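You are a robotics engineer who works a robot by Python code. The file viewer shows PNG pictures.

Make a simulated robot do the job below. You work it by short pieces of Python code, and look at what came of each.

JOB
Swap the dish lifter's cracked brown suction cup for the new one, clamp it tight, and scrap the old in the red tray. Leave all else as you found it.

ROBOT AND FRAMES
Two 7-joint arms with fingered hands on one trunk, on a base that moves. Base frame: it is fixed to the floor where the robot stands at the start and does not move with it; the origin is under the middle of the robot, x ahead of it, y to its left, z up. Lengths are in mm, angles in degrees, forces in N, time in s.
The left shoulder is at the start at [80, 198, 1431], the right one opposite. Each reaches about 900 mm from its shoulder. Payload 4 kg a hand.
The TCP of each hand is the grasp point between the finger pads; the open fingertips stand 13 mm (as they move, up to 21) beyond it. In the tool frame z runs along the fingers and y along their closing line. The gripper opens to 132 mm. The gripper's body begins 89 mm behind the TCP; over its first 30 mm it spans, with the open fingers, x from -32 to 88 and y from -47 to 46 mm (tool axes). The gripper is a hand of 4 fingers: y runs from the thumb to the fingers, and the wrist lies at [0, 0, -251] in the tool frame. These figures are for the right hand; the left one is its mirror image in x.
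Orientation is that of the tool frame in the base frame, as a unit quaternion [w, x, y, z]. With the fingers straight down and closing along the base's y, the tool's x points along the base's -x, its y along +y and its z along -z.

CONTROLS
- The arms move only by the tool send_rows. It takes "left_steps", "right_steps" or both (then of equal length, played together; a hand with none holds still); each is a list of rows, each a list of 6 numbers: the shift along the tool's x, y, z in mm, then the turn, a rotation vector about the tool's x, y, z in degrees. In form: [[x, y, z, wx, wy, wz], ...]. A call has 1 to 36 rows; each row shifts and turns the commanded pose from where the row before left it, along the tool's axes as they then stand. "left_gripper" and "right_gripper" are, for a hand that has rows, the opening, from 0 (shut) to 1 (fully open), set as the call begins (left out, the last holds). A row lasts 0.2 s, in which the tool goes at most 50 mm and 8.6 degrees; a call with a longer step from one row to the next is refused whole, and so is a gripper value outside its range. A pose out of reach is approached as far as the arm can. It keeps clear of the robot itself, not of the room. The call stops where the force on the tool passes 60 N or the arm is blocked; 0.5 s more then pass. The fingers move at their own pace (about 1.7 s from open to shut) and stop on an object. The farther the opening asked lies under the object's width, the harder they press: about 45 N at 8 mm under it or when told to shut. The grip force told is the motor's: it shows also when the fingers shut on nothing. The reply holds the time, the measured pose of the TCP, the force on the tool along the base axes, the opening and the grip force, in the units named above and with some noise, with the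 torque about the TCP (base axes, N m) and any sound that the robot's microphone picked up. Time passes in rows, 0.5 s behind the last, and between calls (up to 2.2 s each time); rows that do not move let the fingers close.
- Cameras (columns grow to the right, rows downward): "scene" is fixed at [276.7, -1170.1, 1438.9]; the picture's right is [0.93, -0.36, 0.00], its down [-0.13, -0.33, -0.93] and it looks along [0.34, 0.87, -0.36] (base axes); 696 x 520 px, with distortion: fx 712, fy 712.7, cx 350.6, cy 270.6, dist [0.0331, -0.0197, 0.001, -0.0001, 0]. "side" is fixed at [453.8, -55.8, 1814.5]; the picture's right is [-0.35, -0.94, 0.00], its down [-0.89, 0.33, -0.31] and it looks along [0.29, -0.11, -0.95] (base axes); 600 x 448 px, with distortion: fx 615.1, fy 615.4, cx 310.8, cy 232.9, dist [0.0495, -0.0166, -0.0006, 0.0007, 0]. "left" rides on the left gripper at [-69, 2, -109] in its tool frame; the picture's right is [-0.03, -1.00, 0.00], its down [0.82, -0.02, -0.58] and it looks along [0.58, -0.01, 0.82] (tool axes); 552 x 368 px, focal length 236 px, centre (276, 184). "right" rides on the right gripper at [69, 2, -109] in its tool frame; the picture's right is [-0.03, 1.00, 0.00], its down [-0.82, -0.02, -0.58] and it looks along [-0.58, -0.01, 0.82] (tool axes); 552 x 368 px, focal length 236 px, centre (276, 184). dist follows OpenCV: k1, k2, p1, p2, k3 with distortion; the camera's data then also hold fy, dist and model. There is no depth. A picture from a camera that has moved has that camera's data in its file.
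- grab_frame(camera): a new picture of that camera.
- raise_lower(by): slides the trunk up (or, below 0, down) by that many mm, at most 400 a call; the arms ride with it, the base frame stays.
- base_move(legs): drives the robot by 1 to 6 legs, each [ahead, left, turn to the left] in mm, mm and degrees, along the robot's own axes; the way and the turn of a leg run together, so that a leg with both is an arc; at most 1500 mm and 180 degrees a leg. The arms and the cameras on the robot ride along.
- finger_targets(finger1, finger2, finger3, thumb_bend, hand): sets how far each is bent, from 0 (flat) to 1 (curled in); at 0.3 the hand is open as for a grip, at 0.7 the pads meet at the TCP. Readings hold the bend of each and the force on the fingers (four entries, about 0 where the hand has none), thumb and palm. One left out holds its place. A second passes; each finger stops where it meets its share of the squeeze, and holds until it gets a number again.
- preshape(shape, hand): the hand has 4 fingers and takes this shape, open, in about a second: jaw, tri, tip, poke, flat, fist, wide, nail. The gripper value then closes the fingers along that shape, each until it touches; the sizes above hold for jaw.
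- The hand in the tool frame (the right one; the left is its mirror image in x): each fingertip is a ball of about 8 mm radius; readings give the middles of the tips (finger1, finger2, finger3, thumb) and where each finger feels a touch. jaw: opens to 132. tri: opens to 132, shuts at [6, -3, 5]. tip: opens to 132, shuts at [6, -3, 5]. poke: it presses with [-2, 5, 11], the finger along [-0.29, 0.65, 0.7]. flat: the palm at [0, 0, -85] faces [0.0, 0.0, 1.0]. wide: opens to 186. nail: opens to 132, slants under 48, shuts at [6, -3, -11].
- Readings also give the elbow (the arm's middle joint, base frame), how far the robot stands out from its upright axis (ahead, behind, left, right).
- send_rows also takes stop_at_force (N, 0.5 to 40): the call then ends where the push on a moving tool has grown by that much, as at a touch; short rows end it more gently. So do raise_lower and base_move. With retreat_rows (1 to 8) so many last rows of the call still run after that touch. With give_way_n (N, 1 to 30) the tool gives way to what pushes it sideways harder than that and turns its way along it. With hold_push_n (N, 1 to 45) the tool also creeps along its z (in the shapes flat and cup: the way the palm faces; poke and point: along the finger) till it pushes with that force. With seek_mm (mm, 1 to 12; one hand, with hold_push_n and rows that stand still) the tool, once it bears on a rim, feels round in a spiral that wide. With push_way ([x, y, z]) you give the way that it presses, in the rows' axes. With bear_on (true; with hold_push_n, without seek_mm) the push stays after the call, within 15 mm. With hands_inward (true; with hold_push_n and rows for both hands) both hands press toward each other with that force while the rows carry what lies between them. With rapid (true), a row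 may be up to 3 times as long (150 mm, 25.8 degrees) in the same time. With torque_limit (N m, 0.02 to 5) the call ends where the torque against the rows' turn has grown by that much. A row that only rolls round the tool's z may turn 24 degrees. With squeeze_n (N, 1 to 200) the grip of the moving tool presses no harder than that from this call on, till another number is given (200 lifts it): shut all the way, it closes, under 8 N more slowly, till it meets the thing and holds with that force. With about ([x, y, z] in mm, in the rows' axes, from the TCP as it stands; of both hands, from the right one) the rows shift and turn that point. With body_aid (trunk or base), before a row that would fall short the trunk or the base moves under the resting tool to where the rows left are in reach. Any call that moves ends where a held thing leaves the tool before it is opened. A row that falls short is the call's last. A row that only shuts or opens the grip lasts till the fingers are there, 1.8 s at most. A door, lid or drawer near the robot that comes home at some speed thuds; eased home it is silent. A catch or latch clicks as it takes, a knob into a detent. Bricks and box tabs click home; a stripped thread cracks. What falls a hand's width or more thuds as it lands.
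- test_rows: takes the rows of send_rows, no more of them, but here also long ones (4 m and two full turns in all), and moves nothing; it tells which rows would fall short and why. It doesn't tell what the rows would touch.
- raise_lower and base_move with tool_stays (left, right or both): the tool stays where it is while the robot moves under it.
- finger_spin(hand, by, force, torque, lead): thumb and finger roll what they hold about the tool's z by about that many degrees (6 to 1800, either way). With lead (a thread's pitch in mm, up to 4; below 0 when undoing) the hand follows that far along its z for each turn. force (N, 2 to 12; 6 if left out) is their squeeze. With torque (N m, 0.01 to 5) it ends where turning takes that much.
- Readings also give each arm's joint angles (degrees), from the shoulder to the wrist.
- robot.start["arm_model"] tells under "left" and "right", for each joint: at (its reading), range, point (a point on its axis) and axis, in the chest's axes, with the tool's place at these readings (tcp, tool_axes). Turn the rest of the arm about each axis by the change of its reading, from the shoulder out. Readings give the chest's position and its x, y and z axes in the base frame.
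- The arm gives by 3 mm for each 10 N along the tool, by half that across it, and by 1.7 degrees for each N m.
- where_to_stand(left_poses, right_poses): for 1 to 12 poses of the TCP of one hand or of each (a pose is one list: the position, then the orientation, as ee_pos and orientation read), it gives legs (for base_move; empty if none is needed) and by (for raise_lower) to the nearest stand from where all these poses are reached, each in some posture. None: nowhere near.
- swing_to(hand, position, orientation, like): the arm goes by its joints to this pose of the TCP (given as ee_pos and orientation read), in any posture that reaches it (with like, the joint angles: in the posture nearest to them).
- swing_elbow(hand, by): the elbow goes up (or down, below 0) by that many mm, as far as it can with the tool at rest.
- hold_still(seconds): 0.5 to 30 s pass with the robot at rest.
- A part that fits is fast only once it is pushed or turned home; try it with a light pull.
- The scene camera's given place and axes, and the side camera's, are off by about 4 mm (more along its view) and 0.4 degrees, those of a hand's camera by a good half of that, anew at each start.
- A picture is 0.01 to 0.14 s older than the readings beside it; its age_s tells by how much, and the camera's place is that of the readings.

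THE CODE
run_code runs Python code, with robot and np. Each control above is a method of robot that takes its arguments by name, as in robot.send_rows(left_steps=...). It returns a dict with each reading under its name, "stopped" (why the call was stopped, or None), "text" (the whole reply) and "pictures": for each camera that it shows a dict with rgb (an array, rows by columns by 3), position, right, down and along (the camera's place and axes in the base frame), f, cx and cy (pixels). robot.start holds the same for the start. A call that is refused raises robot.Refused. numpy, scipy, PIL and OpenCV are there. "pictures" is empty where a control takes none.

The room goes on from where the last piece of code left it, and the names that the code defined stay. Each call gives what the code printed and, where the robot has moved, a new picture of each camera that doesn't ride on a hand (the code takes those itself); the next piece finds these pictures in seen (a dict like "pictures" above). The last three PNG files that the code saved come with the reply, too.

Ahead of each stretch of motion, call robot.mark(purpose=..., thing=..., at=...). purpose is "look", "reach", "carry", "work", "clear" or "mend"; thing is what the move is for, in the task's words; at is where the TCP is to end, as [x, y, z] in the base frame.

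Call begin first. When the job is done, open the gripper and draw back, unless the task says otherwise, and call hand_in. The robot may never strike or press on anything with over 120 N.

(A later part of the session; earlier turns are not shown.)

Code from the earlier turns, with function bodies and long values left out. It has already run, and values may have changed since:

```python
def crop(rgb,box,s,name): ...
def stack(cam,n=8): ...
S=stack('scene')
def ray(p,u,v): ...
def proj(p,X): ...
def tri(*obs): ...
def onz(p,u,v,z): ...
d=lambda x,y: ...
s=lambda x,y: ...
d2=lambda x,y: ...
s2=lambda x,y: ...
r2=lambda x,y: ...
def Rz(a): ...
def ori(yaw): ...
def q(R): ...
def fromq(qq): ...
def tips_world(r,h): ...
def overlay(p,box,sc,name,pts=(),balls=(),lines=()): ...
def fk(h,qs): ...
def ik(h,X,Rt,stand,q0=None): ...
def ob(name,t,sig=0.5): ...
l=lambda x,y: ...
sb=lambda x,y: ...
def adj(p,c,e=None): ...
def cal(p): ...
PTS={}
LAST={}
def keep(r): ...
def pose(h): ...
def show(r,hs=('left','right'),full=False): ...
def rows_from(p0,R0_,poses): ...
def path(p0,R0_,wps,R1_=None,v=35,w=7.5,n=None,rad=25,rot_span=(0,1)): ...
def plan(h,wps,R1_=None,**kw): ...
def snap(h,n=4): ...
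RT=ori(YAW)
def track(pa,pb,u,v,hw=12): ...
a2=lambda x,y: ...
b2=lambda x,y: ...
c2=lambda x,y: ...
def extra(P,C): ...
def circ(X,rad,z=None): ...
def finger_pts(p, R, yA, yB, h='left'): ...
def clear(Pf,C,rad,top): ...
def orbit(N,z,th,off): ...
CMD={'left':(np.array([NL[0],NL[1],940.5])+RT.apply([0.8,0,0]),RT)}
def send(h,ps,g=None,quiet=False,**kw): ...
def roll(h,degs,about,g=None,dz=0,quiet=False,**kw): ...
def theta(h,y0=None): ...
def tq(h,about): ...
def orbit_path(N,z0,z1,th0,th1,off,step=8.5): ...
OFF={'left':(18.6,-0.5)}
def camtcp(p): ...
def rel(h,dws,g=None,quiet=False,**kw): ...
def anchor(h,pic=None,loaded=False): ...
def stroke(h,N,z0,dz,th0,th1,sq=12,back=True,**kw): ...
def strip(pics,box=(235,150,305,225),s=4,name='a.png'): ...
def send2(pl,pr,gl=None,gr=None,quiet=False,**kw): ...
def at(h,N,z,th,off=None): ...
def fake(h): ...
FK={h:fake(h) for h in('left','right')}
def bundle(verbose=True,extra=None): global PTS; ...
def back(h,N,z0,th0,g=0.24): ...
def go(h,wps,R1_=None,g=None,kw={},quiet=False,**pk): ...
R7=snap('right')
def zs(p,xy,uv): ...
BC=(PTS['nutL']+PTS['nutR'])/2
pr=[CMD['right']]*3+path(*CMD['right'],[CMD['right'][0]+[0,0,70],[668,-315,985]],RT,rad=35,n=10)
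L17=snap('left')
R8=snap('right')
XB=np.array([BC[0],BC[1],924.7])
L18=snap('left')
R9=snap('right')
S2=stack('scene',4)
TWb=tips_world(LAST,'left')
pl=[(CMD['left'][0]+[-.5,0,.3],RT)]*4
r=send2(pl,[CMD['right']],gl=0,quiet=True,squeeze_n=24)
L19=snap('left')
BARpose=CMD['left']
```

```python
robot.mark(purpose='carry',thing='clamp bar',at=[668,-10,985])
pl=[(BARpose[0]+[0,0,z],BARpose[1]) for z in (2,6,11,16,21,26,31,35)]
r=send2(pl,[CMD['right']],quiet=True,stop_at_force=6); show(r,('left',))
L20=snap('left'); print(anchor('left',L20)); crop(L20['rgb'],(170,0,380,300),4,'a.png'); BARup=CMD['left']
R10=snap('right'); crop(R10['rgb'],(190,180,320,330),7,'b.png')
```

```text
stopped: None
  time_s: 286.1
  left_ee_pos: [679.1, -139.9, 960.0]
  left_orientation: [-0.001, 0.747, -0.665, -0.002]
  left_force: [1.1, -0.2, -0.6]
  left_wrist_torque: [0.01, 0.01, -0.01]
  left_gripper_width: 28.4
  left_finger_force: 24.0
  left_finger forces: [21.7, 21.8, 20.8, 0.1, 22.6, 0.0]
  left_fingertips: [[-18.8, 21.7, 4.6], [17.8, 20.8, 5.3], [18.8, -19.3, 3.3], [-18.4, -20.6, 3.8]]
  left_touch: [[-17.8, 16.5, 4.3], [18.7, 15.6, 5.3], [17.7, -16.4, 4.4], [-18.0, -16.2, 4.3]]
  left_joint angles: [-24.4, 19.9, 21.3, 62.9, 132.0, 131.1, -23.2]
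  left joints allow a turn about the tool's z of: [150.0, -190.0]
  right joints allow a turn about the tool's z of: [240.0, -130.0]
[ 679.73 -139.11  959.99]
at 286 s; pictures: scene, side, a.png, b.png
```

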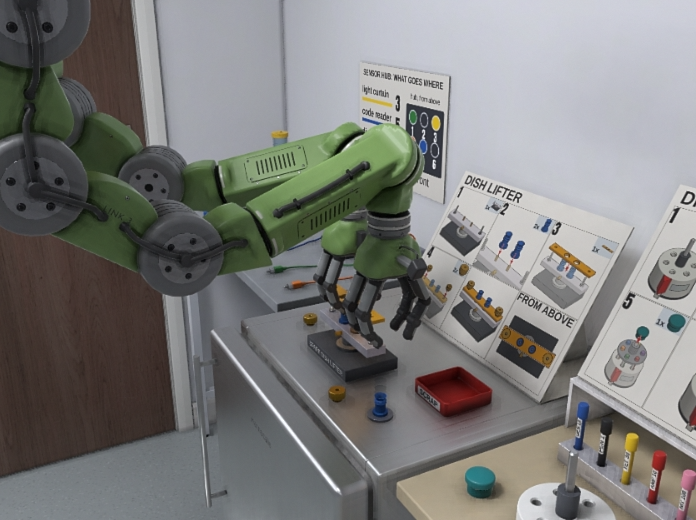

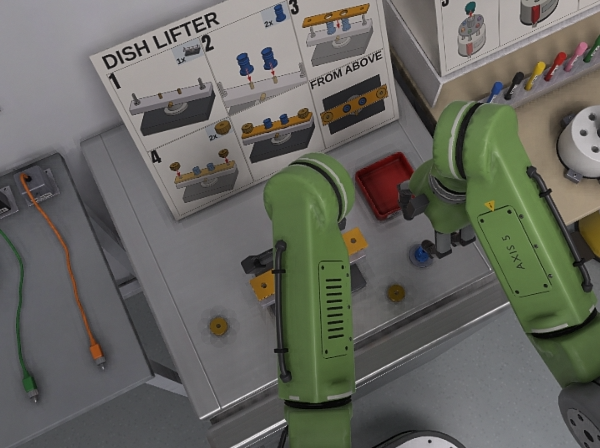

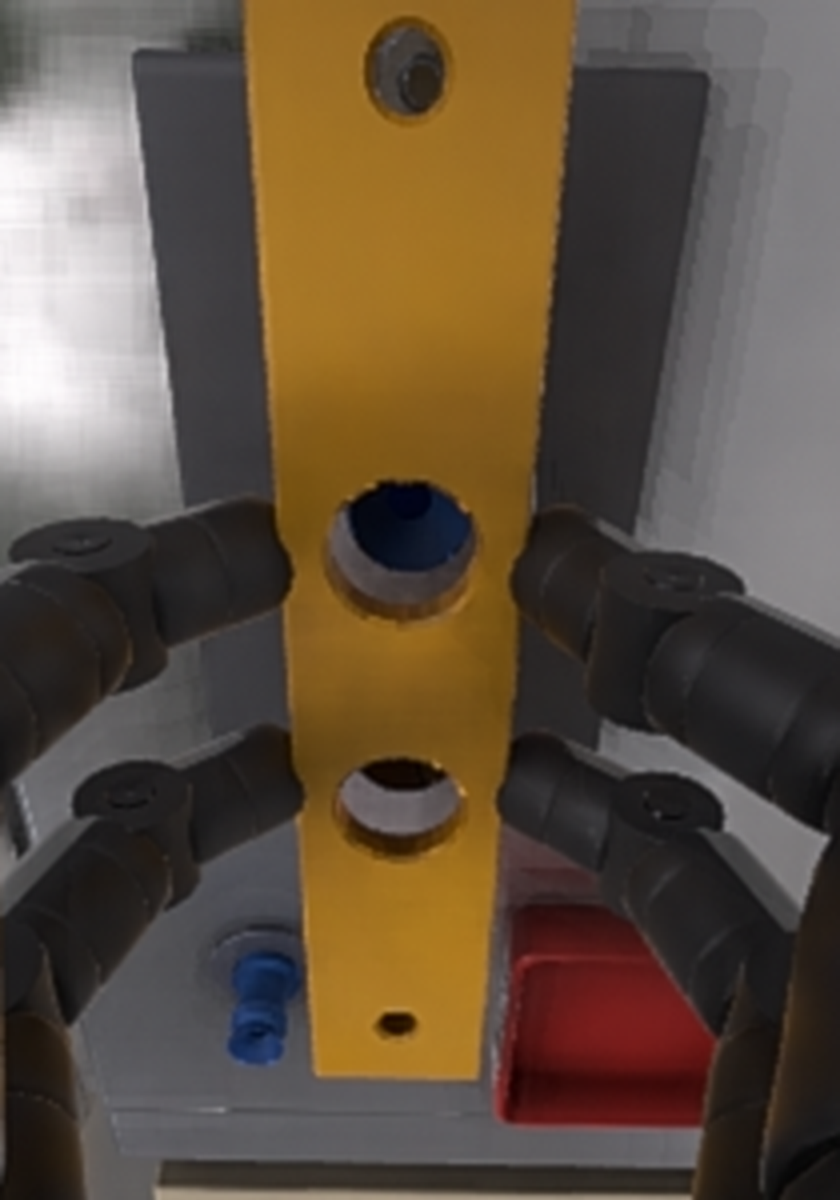

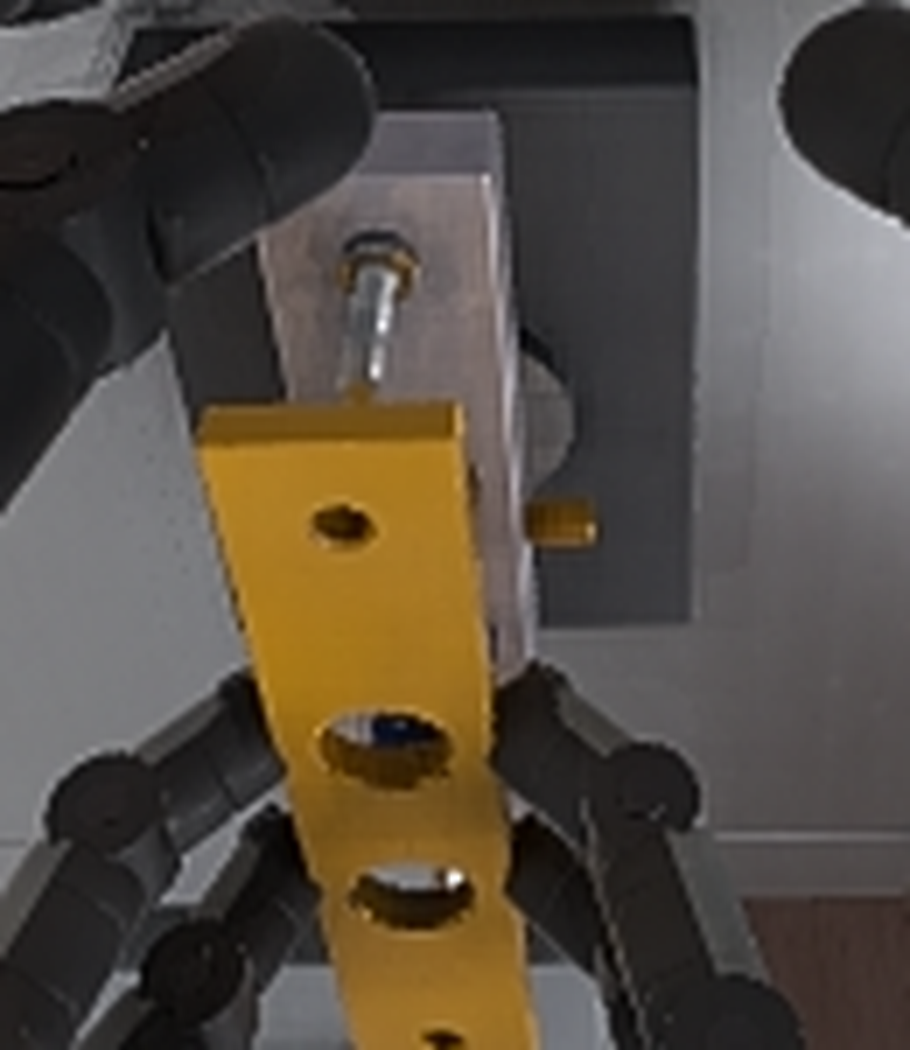

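```python
anchor('right',R10)
BR=PTS['brown'].copy(); BL=PTS['blue'].copy(); OFF['right']=(-18.2,0)
pl=path(*CMD['left'],[CMD['left'][0]+[-2,15,25],[664,0,990]],BARup[1],rad=20,n=9)
XR,RR=at('right',BR,962,0)
pr=[CMD['right']]*2+path(*CMD['right'],[XR+[0,-10,22],XR],RR,rad=25,n=10)
robot.mark(purpose='reach',thing='cracked brown suction cup',at=at('right',BR,929,0)[0].tolist())
r=send2(pl,pr,gr=0.22)
R11=snap('right'); print(anchor('right',R11),XR); L21=snap('left'); anchor('left',L21)
overlay(cal(R11),(190,60,360,240),6,'a.png',pts=[BR,BL],balls=[(X,7) for X in tips_world(LAST,'right')]); crop(L21['rgb'],(170,0,380,330),3,'b.png')
```

```text
stopped: None
  time_s: 289.6
  left_ee_pos: [663.4, 1.1, 990.3]
  left_orientation: [-0.001, 0.747, -0.665, -0.001]
  left_force: [0.8, 0.1, -1.1]
  left_wrist_torque: [-0.01, 0.01, 0.02]
  left_gripper_width: 28.4
  left_finger_force: 23.9
  left_finger forces: [21.7, 21.7, 20.9, 0.1, 22.5, 0.1]
  left_fingertips: [[-18.8, 21.7, 4.6], [17.8, 20.8, 5.3], [18.8, -19.3, 3.3], [-18.4, -20.6, 3.8]]
  left_touch: [[-17.7, 16.2, 5.4], [17.8, 15.8, 5.1], [17.5, -15.8, 3.8], [-18.2, -16.2, 4.0]]
  left_joint angles: [-8.4, 7.4, 35.3, 68.2, 123.0, 143.7, -48.3]
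  right_ee_pos: [685.6, -178.0, 962.2]
  right_orientation: [0.0, 0.745, -0.667, -0.001]
  right_force: [0.1, 0.2, -1.2]
  right_wrist_torque: [0.0, -0.02, 0.0]
  right_gripper_width: 28.5
  right_finger_force: 0.1
  right_finger forces: [0.0, 0.1, 0.0, 0.0, 0.1, 0.0]
  right_fingertips: [[18.1, 22.0, 5.9], [-17.9, 22.8, 5.0], [-18.3, -21.5, 5.4], [17.6, -22.1, 5.2]]
  right_joint angles: [-17.9, 11.3, 32.9, 60.3, 131.8, 131.8, -30.1]
  left joints allow a turn about the tool's z of: [130.0, -230.0]
  right joints allow a turn about the tool's z of: [200.0, -150.0]
[ 685.76 -178.37  962.73] [ 684.61 -178.51  962.  ]
at 290 s; pictures: scene, side, a.png, b.png
```

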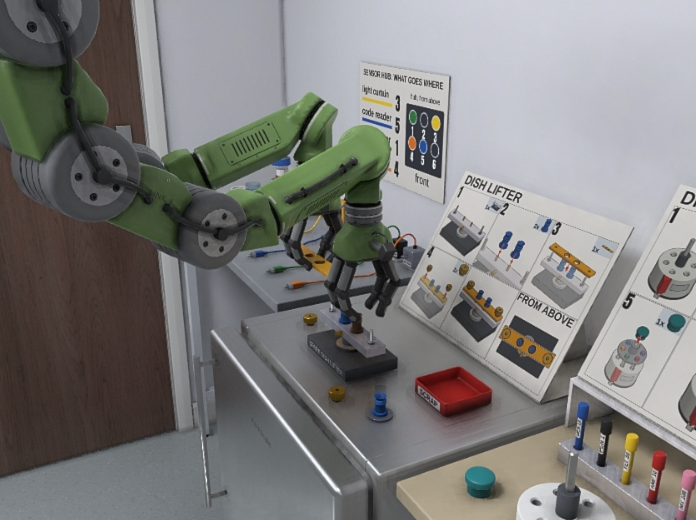

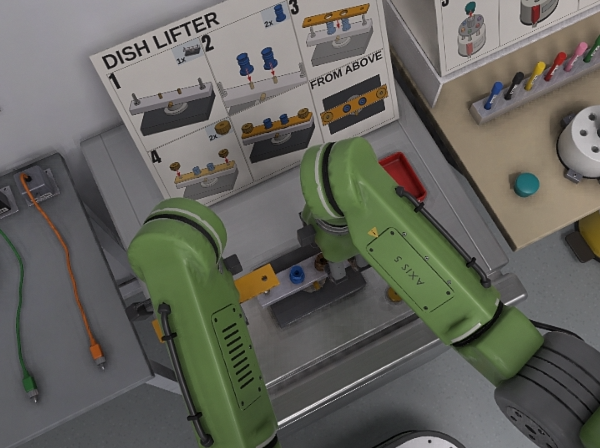

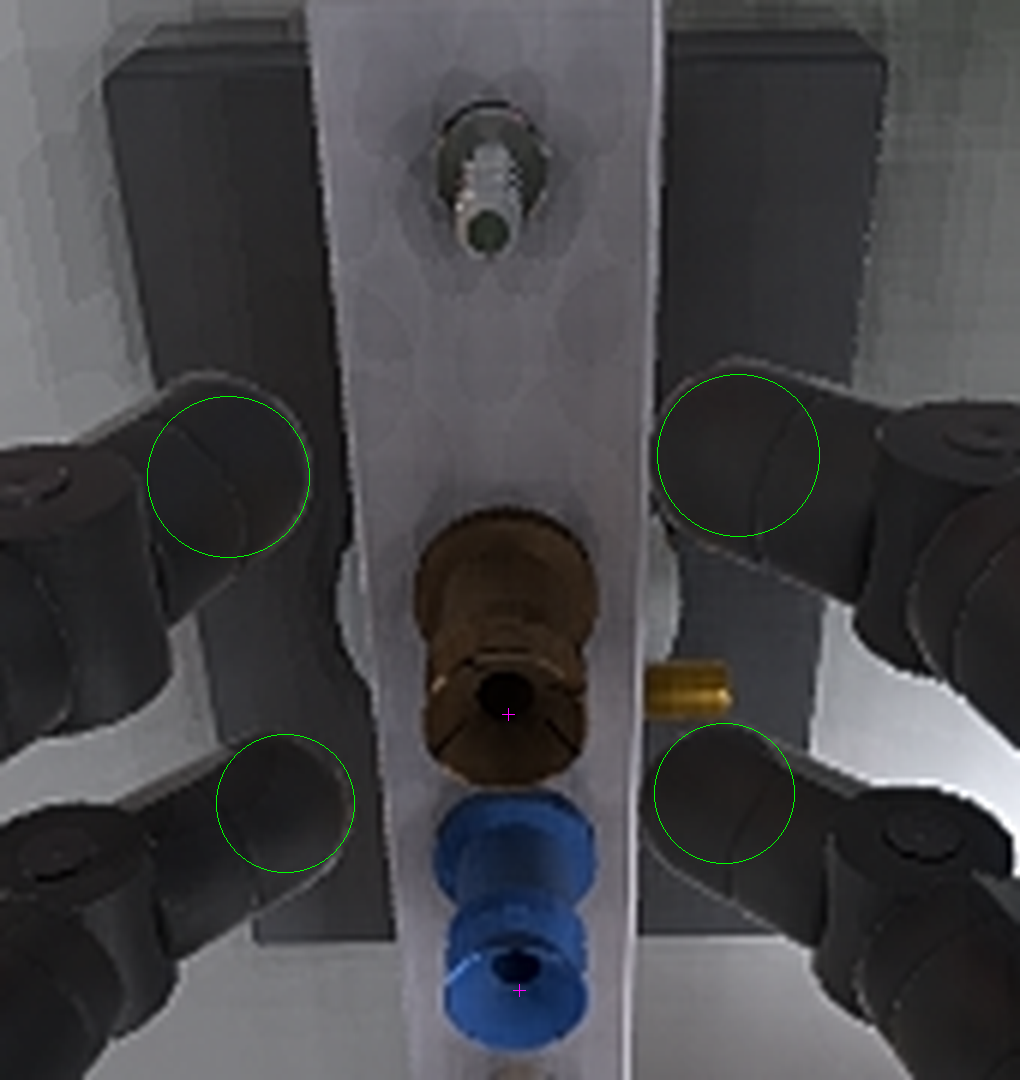

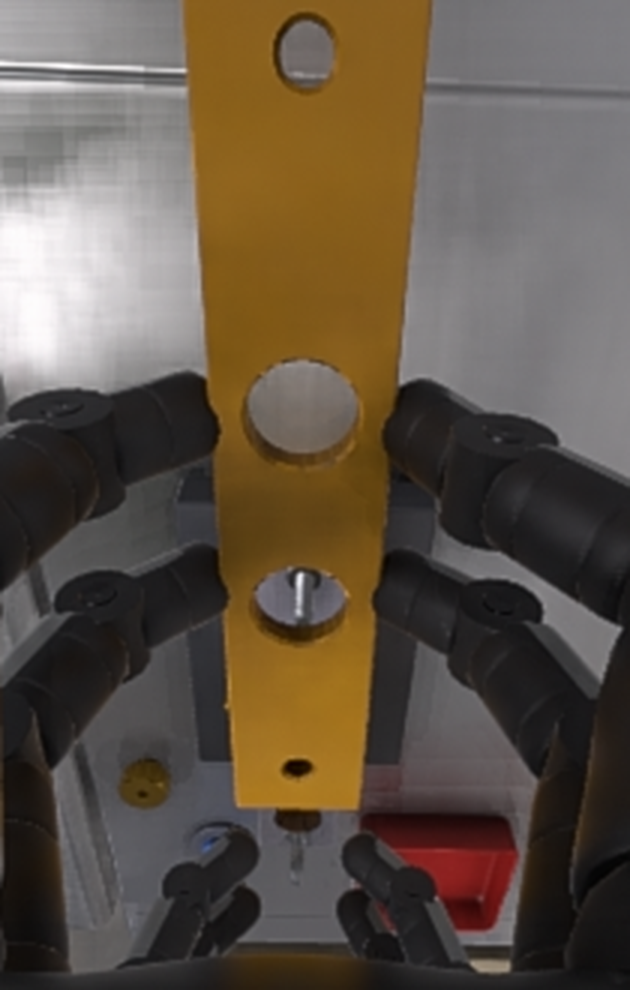

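```python
XR,RR=at('right',BR+[0.2,0,0],929.3,0)
pr=path(*CMD['right'],[XR+[0,0,18],XR],RR,rad=8,n=6)
r=send2([CMD['left']],pr,quiet=True); show(r,('right',))
R12=snap('right'); print(anchor('right',R12),XR)
def cupl(C,top): return [circ(C,9,top),circ(C,9,top-8),circ(C,9,top-12),circ(C,7.5,top-27),circ(C,11.5,top-27),circ(C,11.5,top-31)]
overlay(cal(R12),(200,100,350,260),7,'a.png',lines=cupl(BR,942.4),balls=[(X,7) for X in tips_world(LAST,'right')])
overlay(cal(S),(365,385,395,425),24,'c.png',lines=cupl(PTS['new'],PTS['new'][2]))
```

```text
stopped: None
  time_s: 291.3
  right_ee_pos: [683.9, -179.3, 928.5]
  right_orientation: [0.0, 0.745, -0.667, -0.001]
  right_force: [0.3, 0.3, 0.8]
  right_wrist_torque: [-0.01, 0.0, -0.02]
  right_gripper_width: 28.5
  right_finger_force: 0.0
  right_finger forces: [0.0, 0.0, 0.0, 0.0, 0.0, 0.1]
  right_fingertips: [[18.1, 22.0, 5.9], [-17.9, 22.8, 5.0], [-18.3, -21.5, 5.4], [17.6, -22.1, 5.2]]
  right_joint angles: [-17.9, 12.2, 27.9, 59.9, 136.5, 124.4, -25.5]
  left joints allow a turn about the tool's z of: [130.0, -230.0]
  right joints allow a turn about the tool's z of: [200.0, -150.0]
[ 683.48 -179.09  928.33] [ 684.81 -178.51  929.3 ]
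at 291 s; pictures: scene, side, a.png, c.png
```

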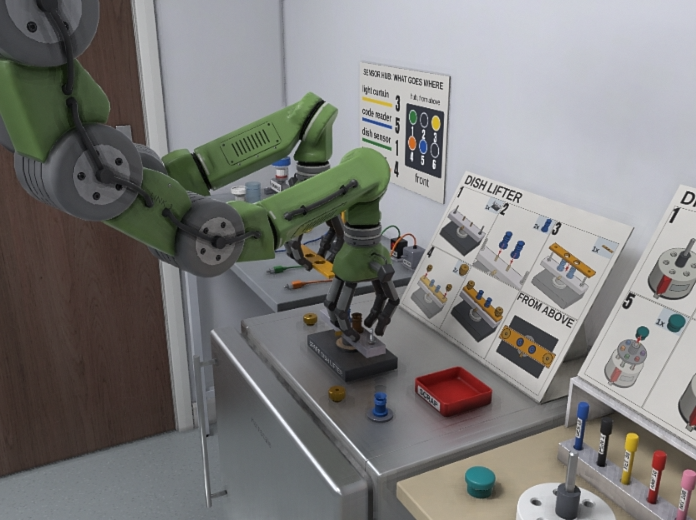

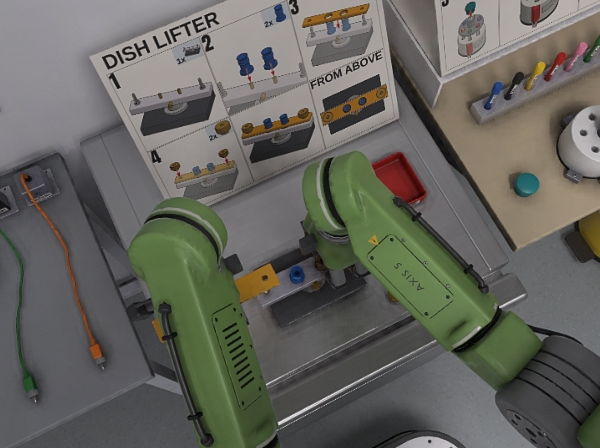

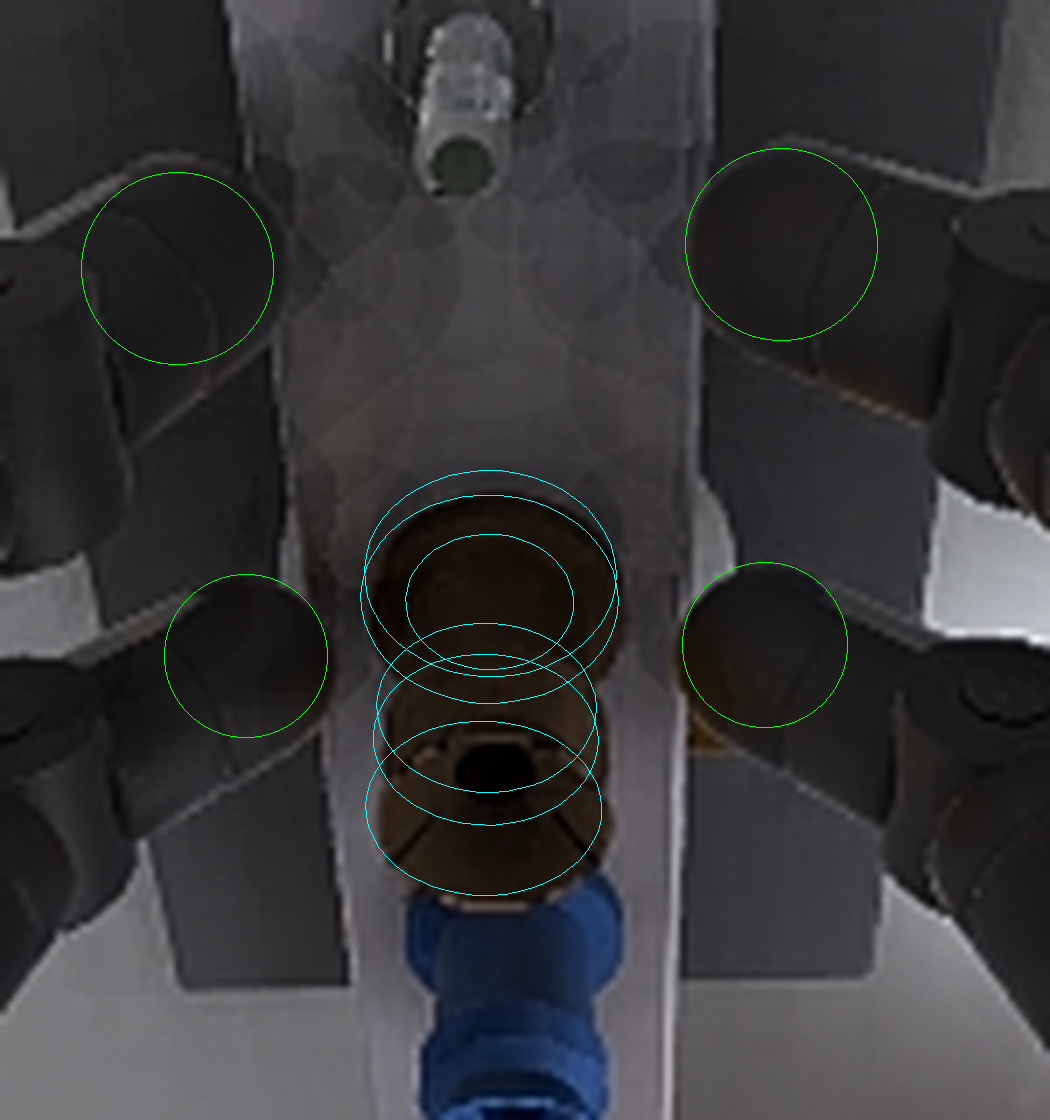

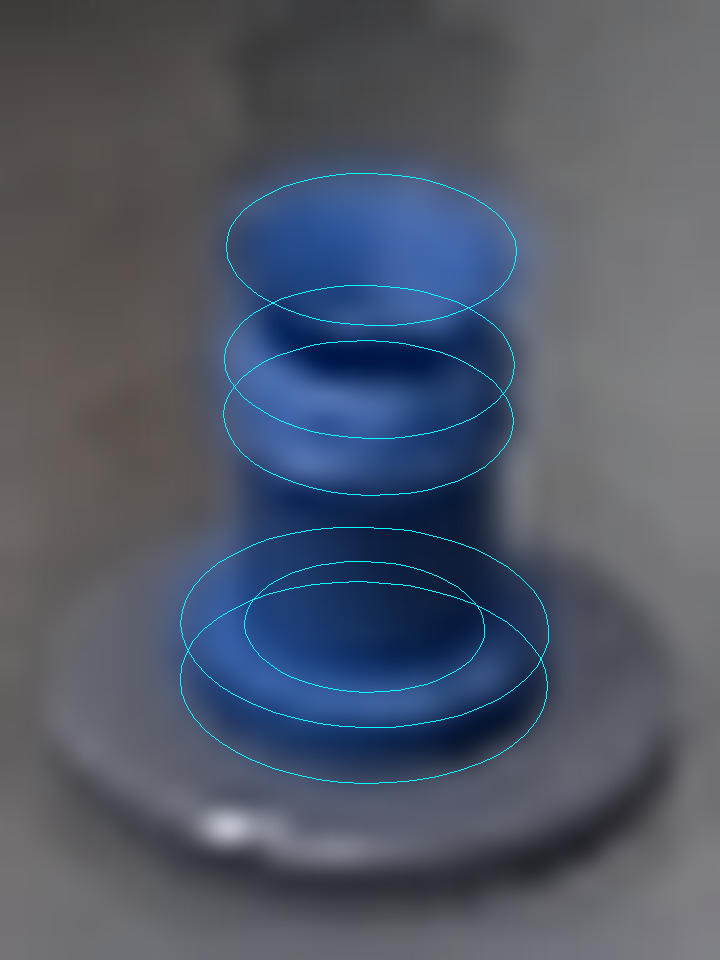

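```python
def intool(h,u,v,zt): return onz(cal(FK[h]),u,v,zt)
c1=intool('right',200+496/7,100+820/7,-14.1); print(c1)
print('nut check',intool('right',170+616/6,100+602/6,0.2))
e=np.array([c1[0]+18.2,c1[1],0]); print(e)
robot.mark(purpose='work',thing='cracked brown suction cup',at=(CMD['right'][0]+[0,0,30]).tolist())
p=CMD['right'][0]+CMD['right'][1].apply(e*0.8)
r=send2([CMD['left']],[(p,RT)]*5,gr=0,quiet=True,squeeze_n=24); show(r,('right',))
R13=snap('right'); print(anchor('right',R13)); crop(R13['rgb'],(200,100,350,260),7,'a.png'); CUPpose=CMD['right']; print(LAST['left_finger forces'])
```

```text
[-19.55  -0.76 -14.1 ]
nut check [-19.63   0.07   0.2 ]
[-1.35 -0.76  0.  ]
stopped: None
  time_s: 292.8
  right_ee_pos: [684.5, -177.6, 928.7]
  right_orientation: [-0.001, 0.746, -0.666, 0.003]
  right_force: [0.0, 1.7, -0.2]
  right_mean force: [0.19, 0.54, 0.42]
  right_wrist_torque: [-0.02, -0.03, -0.02]
  right_gripper_width: 3.9
  right_finger_force: 24.1
  right_finger forces: [0.0, 15.8, 16.2, 0.0, 0.1, 0.1]
  right_fingertips: [[17.9, 4.2, 4.1], [-18.2, 12.8, 4.8], [-17.8, -13.3, 5.3], [18.2, -4.8, 3.9]]
  right_touch: [-, [-16.9, 9.1, 6.4], [-16.2, -8.8, 6.0], -]
  right_joint angles: [-18.3, 12.2, 27.8, 60.1, 136.4, 124.0, -24.9]
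  left joints allow a turn about the tool's z of: [130.0, -230.0]
  right joints allow a turn about the tool's z of: [200.0, -150.0]
[ 684.85 -177.05  928.6 ]
[21.6, 21.4, 20.3, 0.1, 22.6, 0.0]
at 293 s; pictures: scene, side, a.png
```

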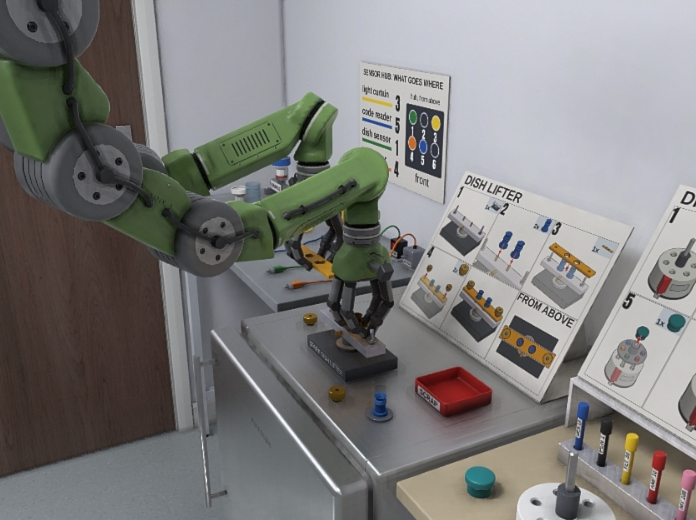

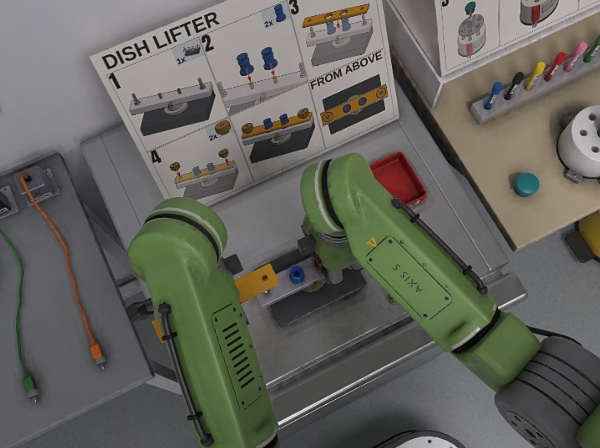

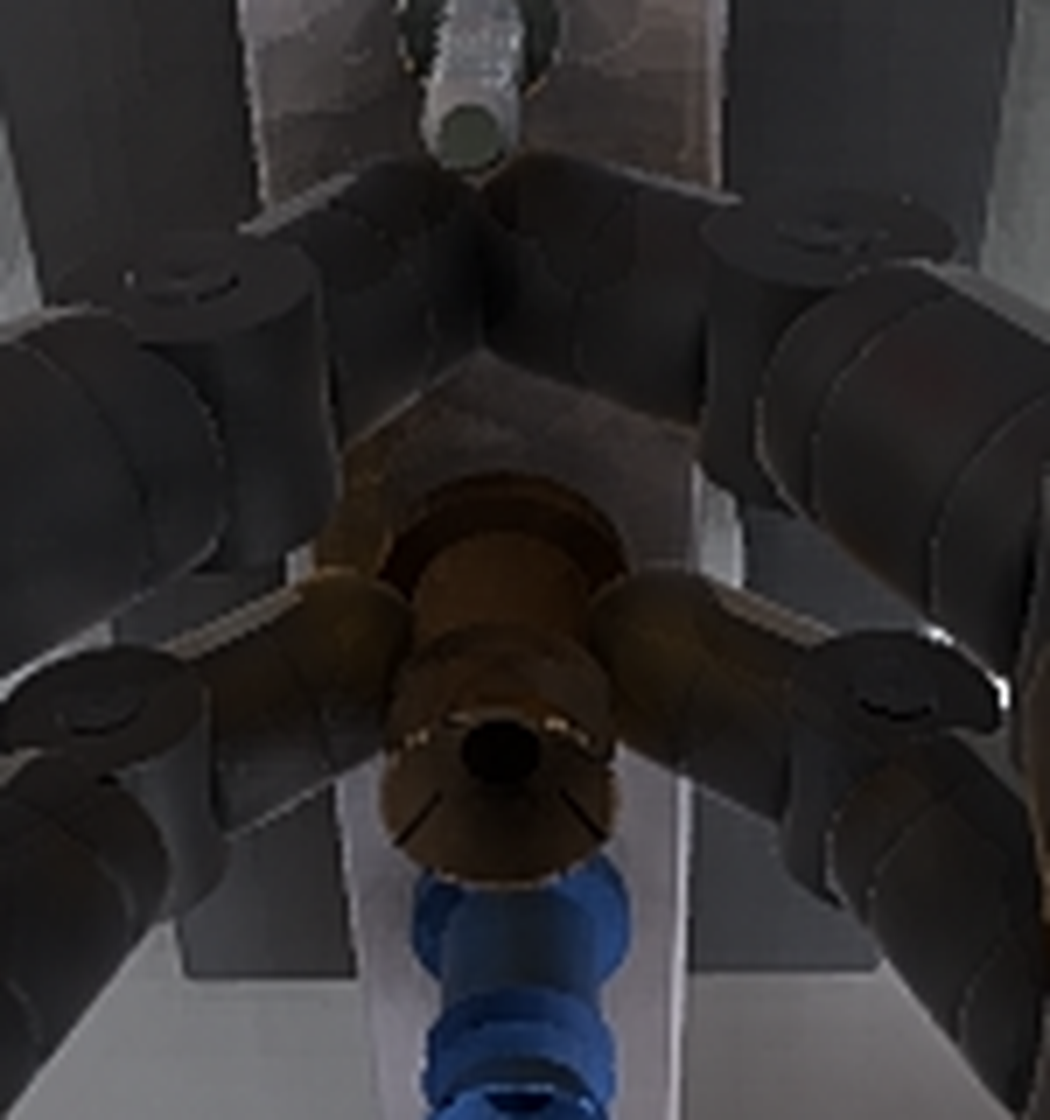

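```python
pr=[(CUPpose[0]+[0,0,z],CUPpose[1]) for z in (1.5,4,7,11,16,21,26,31,35)]
r=send2([CMD['left']],pr,quiet=True,stop_at_force=14); show(r,('right',))
R14=snap('right'); print(anchor('right',R14)); crop(R14['rgb'],(200,60,350,260),6,'a.png'); L22=snap('left'); crop(L22['rgb'],(220,220,330,330),8,'b.png')
```

```text
stopped: None
  time_s: 295.0
  right_ee_pos: [685.5, -177.5, 962.4]
  right_orientation: [-0.001, 0.745, -0.667, 0.004]
  right_force: [-0.4, 0.4, 0.9]
  right_wrist_torque: [0.03, 0.01, 0.0]
  right_gripper_width: 4.3
  right_finger_force: 23.7
  right_finger forces: [0.1, 21.0, 20.9, 0.0, 0.0, 0.1]
  right_fingertips: [[17.9, 4.2, 4.1], [-18.2, 12.8, 4.8], [-17.8, -13.3, 5.3], [18.2, -4.8, 3.9]]
  right_touch: [-, [-17.1, 9.8, 8.6], [-17.0, -10.1, 8.9], -]
  right_joint angles: [-18.3, 10.7, 33.2, 60.9, 131.4, 131.9, -29.9]
  left joints allow a turn about the tool's z of: [130.0, -230.0]
  right joints allow a turn about the tool's z of: [200.0, -150.0]
[ 685.13 -177.71  962.36]
at 295 s; pictures: scene, side, a.png, b.png
```

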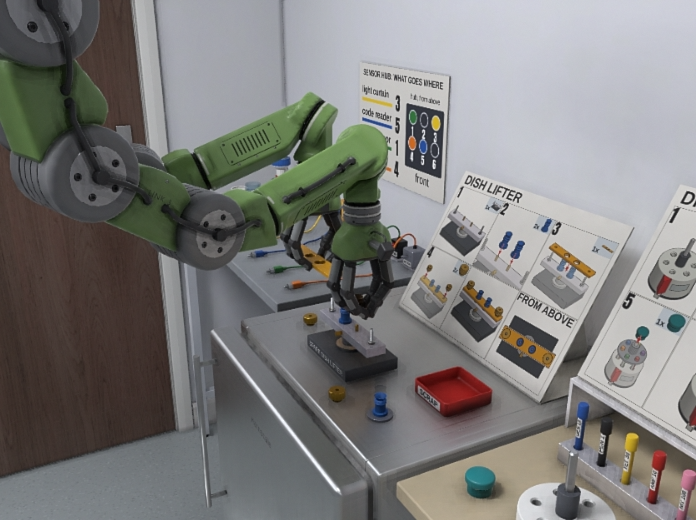

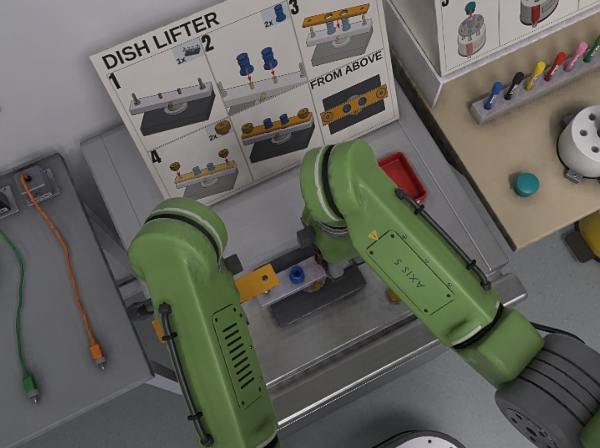

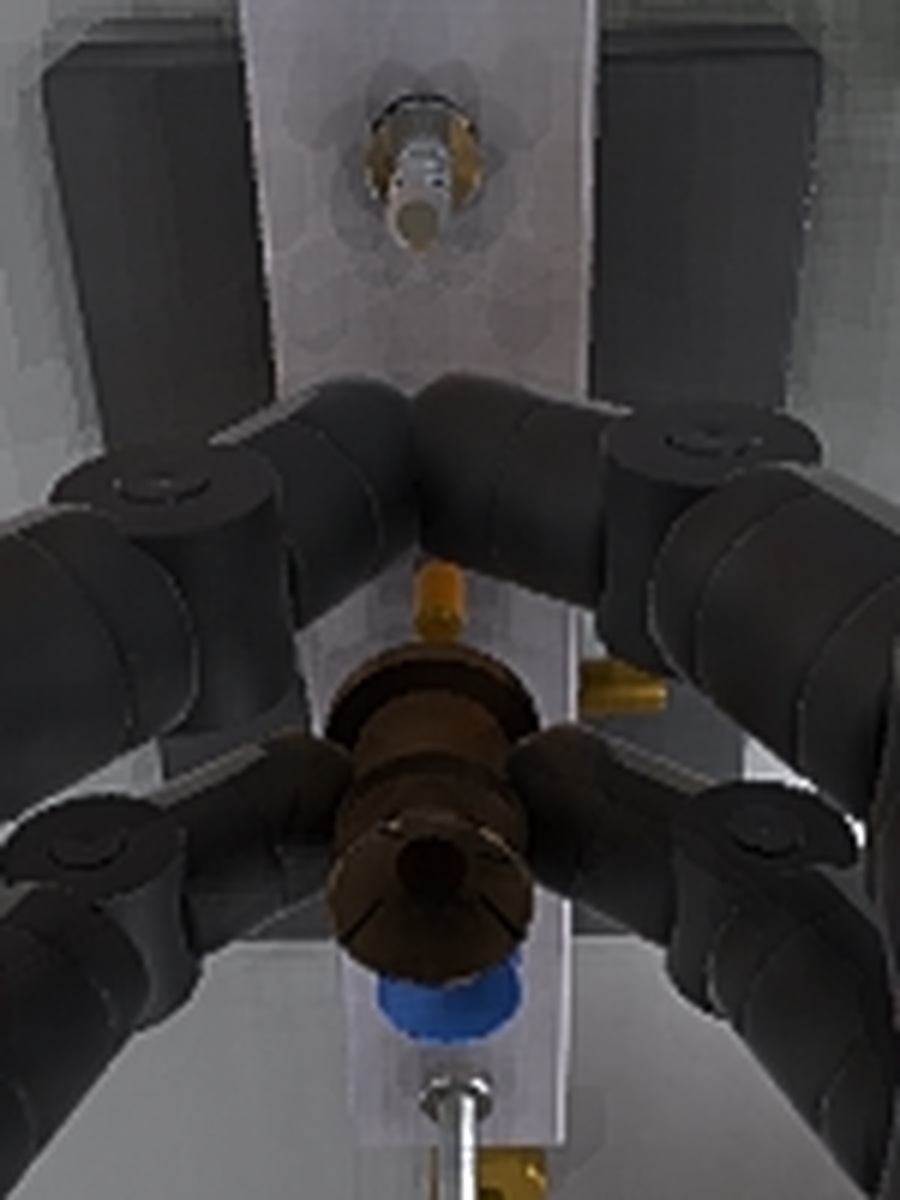

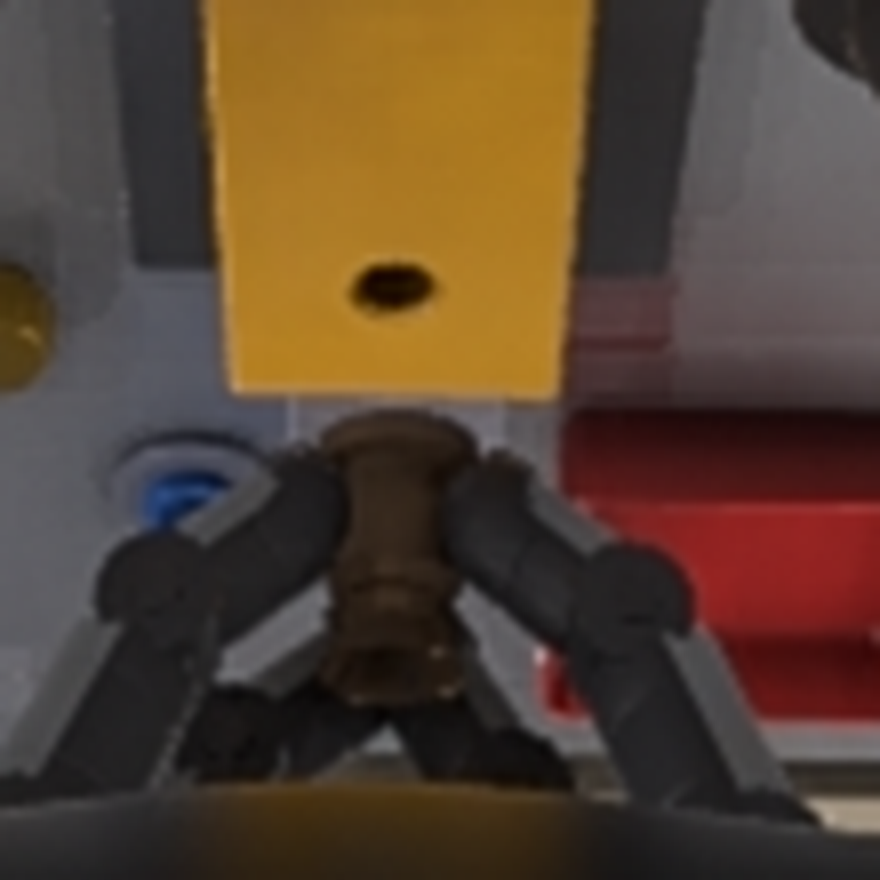

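```python
TC=np.mean([PTS[k] for k in('trayFL','trayFR','trayBR','trayBL')],0); print(TC)
XT=np.array([TC[0]-2,TC[1],884.])
pr=path(*CMD['right'],[CMD['right'][0]+[10,-20,8],XT+[0,0,80],XT],RT,rad=45)
print(len(pr),robot.test_rows(right_steps=rows_from(*CMD['right'],pr+[(XT-[0,0,14],RT)]))['text'])
```

```text
[ 780.1  -319.69  875.38]
9 every row is in reach
right fingertips at the last pose, as now bent (base frame): [[776.0, -338.0, 867.0], [763.0, -303.0, 866.0], [789.0, -300.0, 866.0], [785.0, -337.0, 867.0]]
at 295 s; pictures: scene, side
```

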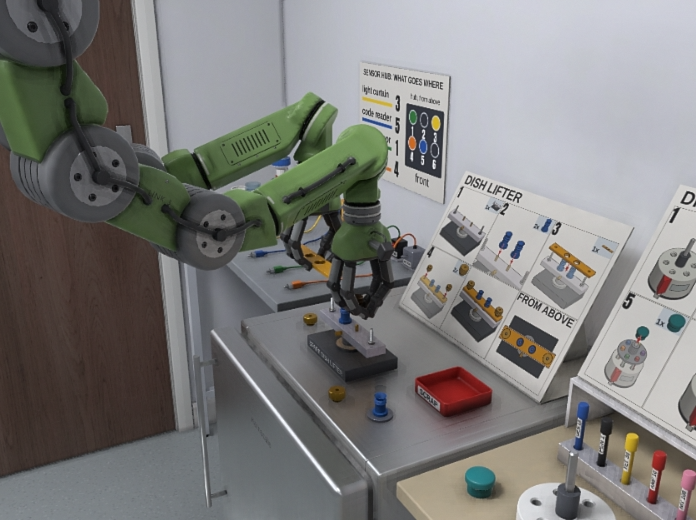

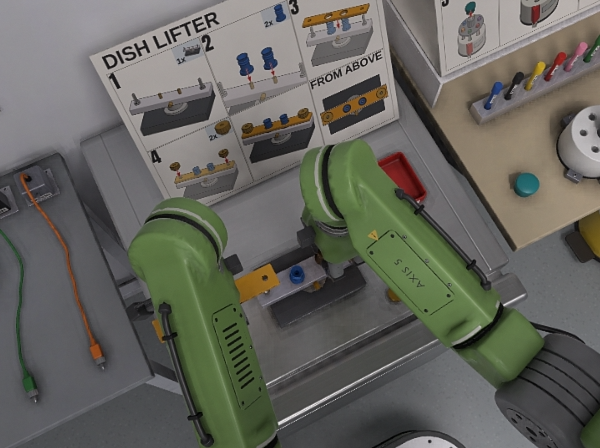

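```python
robot.mark(purpose='carry',thing='cracked brown suction cup',at=[XT[0],XT[1],870])
pr=path(*CMD['right'],[CMD['right'][0]+[10,-20,8],XT+[0,0,80],XT],RT,rad=45,n=13)
r=send2([CMD['left']],pr,quiet=True); show(r,('right',))
R15=snap('right',2); print(anchor('right',R15)); crop(R15['rgb'],(0,0,552,368),2,'a.png')
if not r['stopped'] and np.linalg.norm(CMD['right'][0]-XT)<4:
    pr=[(CMD['right'][0]-[0,0,z],CMD['right'][1]) for z in (3,6,8,10,11.5,13,14.5,16)]
    r=send2([CMD['left']],pr,quiet=True,stop_at_force=2.5); show(r,('right',))
    R16=snap('right',2); print(anchor('right',R16),anchor('left')); crop(R16['rgb'],(150,50,400,290),4,'b.png')
```

```text
stopped: None
  time_s: 298.1
  right_ee_pos: [777.5, -319.9, 884.1]
  right_orientation: [0.002, 0.746, -0.666, -0.001]
  right_force: [0.3, -0.6, 0.4]
  right_wrist_torque: [-0.02, -0.05, 0.02]
  right_gripper_width: 4.3
  right_finger_force: 24.4
  right_finger forces: [0.0, 20.2, 20.5, 0.0, 0.0, 0.0]
  right_fingertips: [[17.9, 4.2, 4.1], [-18.2, 12.8, 4.8], [-17.8, -13.3, 5.3], [18.2, -4.8, 3.9]]
  right_touch: [-, [-16.9, 9.7, 10.3], [-17.1, -9.5, 9.0], -]
  right_joint angles: [0.2, 31.7, 12.7, 41.6, 147.3, 103.8, -32.7]
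  left joints allow a turn about the tool's z of: [130.0, -230.0]
  right joints allow a turn about the tool's z of: [200.0, -140.0]
[ 777.73 -319.93  884.61]
stopped: stopped in row 8 (right hand): the force on the tool changed by as much as was asked; the commanded pose now lies on the row's line, as far along as the tool got
  time_s: 300.1
  right_ee_pos: [779.9, -320.3, 872.1]
  right_orientation: [0.002, 0.746, -0.666, -0.001]
  right_force: [1.4, 0.6, 0.3]
  right_wrist_torque: [-0.02, 0.0, -0.01]
  right_gripper_width: 4.3
  right_finger_force: 23.6
  right_finger forces: [0.0, 20.3, 20.7, 0.1, 0.0, 0.0]
  right_fingertips: [[17.9, 4.2, 4.1], [-18.2, 12.8, 4.8], [-17.8, -13.3, 5.3], [18.2, -4.8, 3.9]]
  right_touch: [-, [-16.8, 10.3, 9.7], [-17.1, -9.9, 10.0], -]
  right_joint angles: [0.3, 33.2, 10.5, 39.9, 148.8, 100.7, -31.3]
  left joints allow a turn about the tool's z of: [140.0, -230.0]
  right joints allow a turn about the tool's z of: [200.0, -140.0]
  stopped in row 8 (right hand): the force on the tool changed by as much as was asked; the commanded pose now lies on the row's line, as far along as the tool got
[ 779.23 -320.17  871.85] [663.85   1.12 989.55]
at 300 s; pictures: scene, side, a.png, b.png
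```

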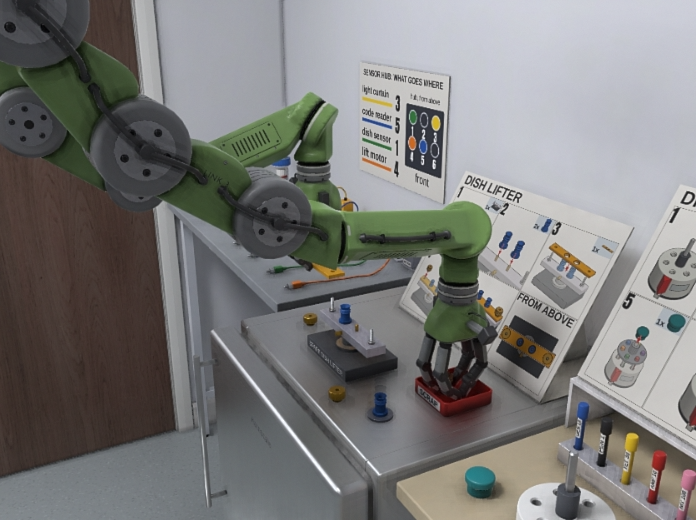

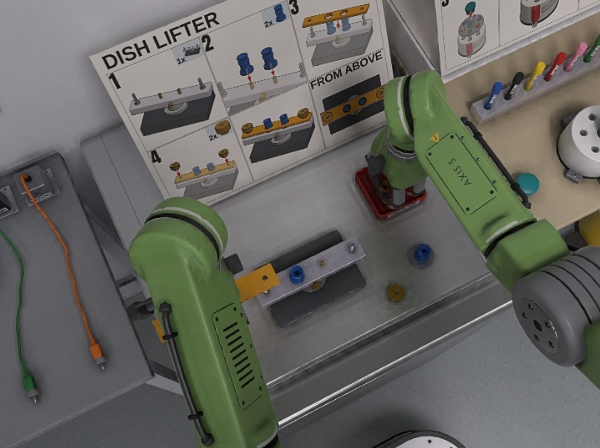

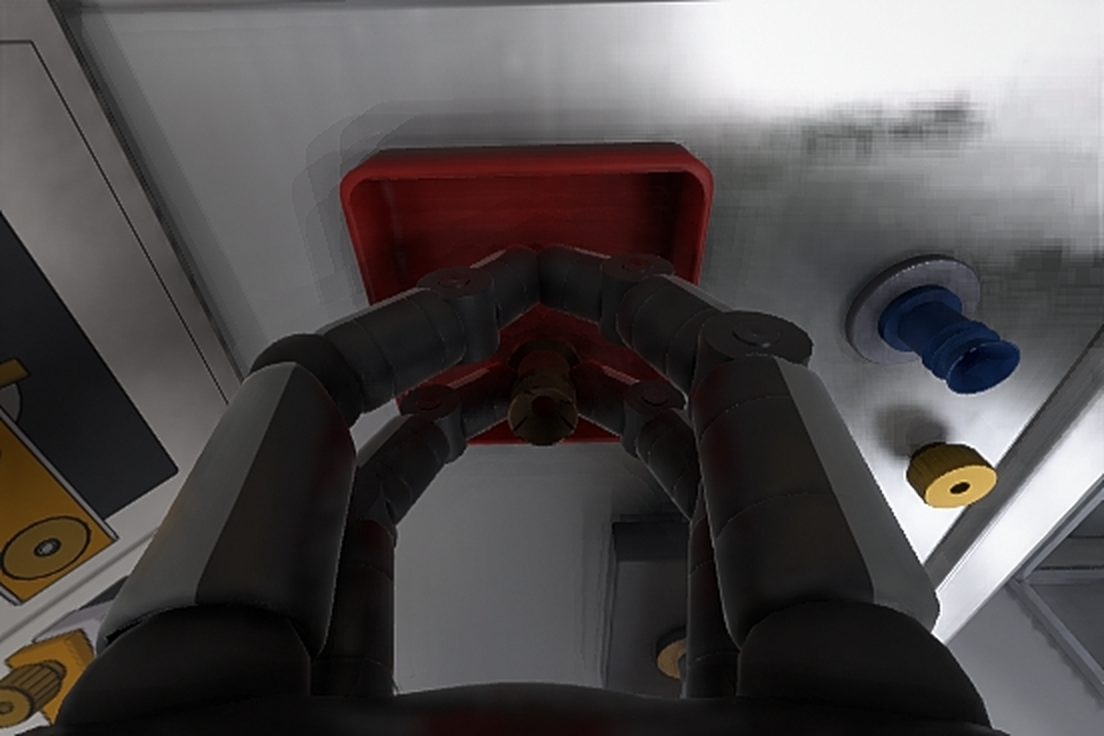

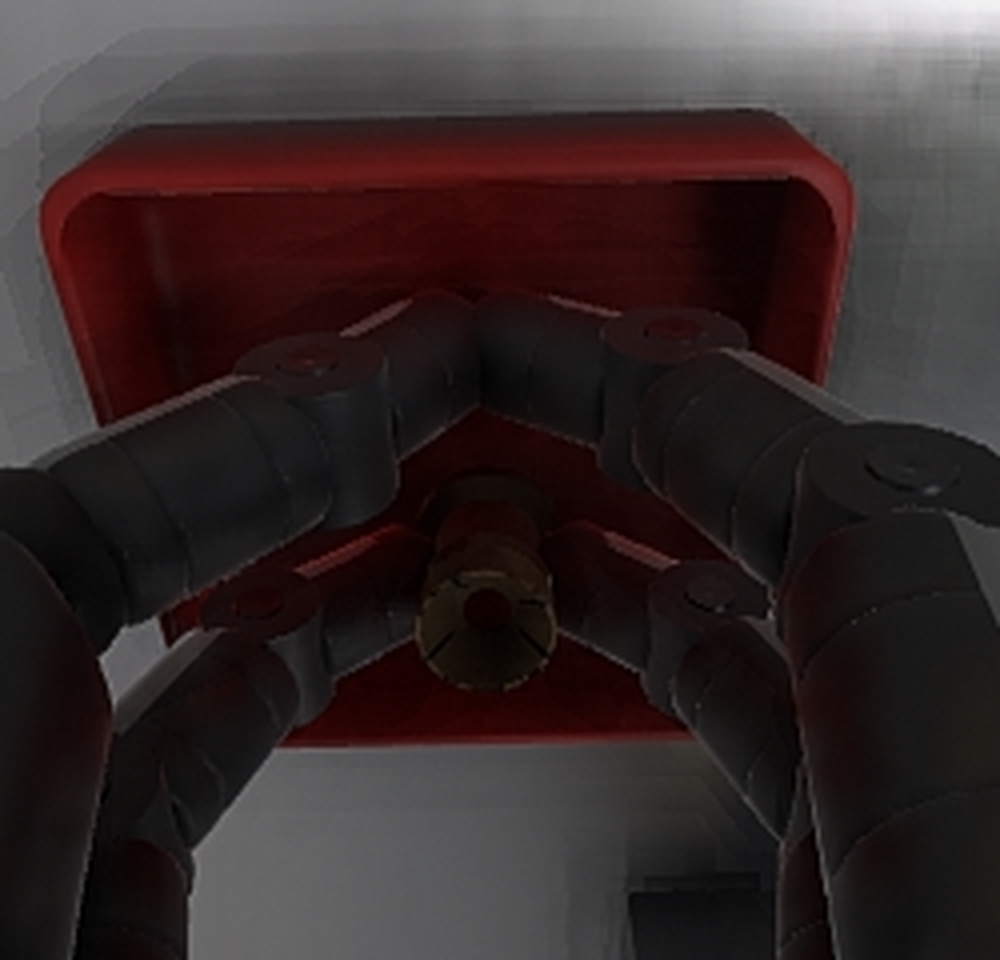

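```python
NEW=PTS['new'].copy()
XN,RN=at('right',NEW,906,0)
pr=[CMD['right']]*3+path(*CMD['right'],[CMD['right'][0]+[0,0,62],XN+[0,0,28],XN],RT,rad=24,n=12)
robot.mark(purpose='reach',thing='new suction cup',at=at('right',NEW,873,0)[0].tolist())
r=send2([CMD['left']],pr,gr=0.19,quiet=True); show(r,('right',))
R17=snap('right'); print(anchor('right',R17),XN)
overlay(cal(R17),(200,100,350,260),7,'a.png',lines=cupl(NEW,NEW[2])[::5],balls=[(X,7) for X in tips_world(LAST,'right')]); crop(R17['rgb'],(0,0,552,368),2,'b.png')
```

```text
stopped: None
  time_s: 304.8
  right_ee_pos: [656.6, -342.3, 909.8]
  right_orientation: [0.002, 0.746, -0.666, -0.001]
  right_force: [-0.7, -0.5, -0.4]
  right_wrist_torque: [-0.03, -0.02, 0.01]
  right_gripper_width: 25.0
  right_finger_force: 0.1
  right_finger forces: [0.0, 0.0, 0.1, 0.0, 0.0, 0.1]
  right_fingertips: [[18.7, 19.7, 5.7], [-18.2, 19.8, 5.5], [-18.2, -20.3, 4.3], [17.5, -20.1, 4.9]]
  right_joint angles: [1.4, -4.2, 34.7, 70.5, 135.4, 126.0, -45.8]
  left joints allow a turn about the tool's z of: [140.0, -230.0]
  right joints allow a turn about the tool's z of: [220.0, -130.0]
[ 655.91 -341.79  909.33] [ 657.6  -341.58  906.  ]
at 305 s; pictures: scene, side, a.png, b.png
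```

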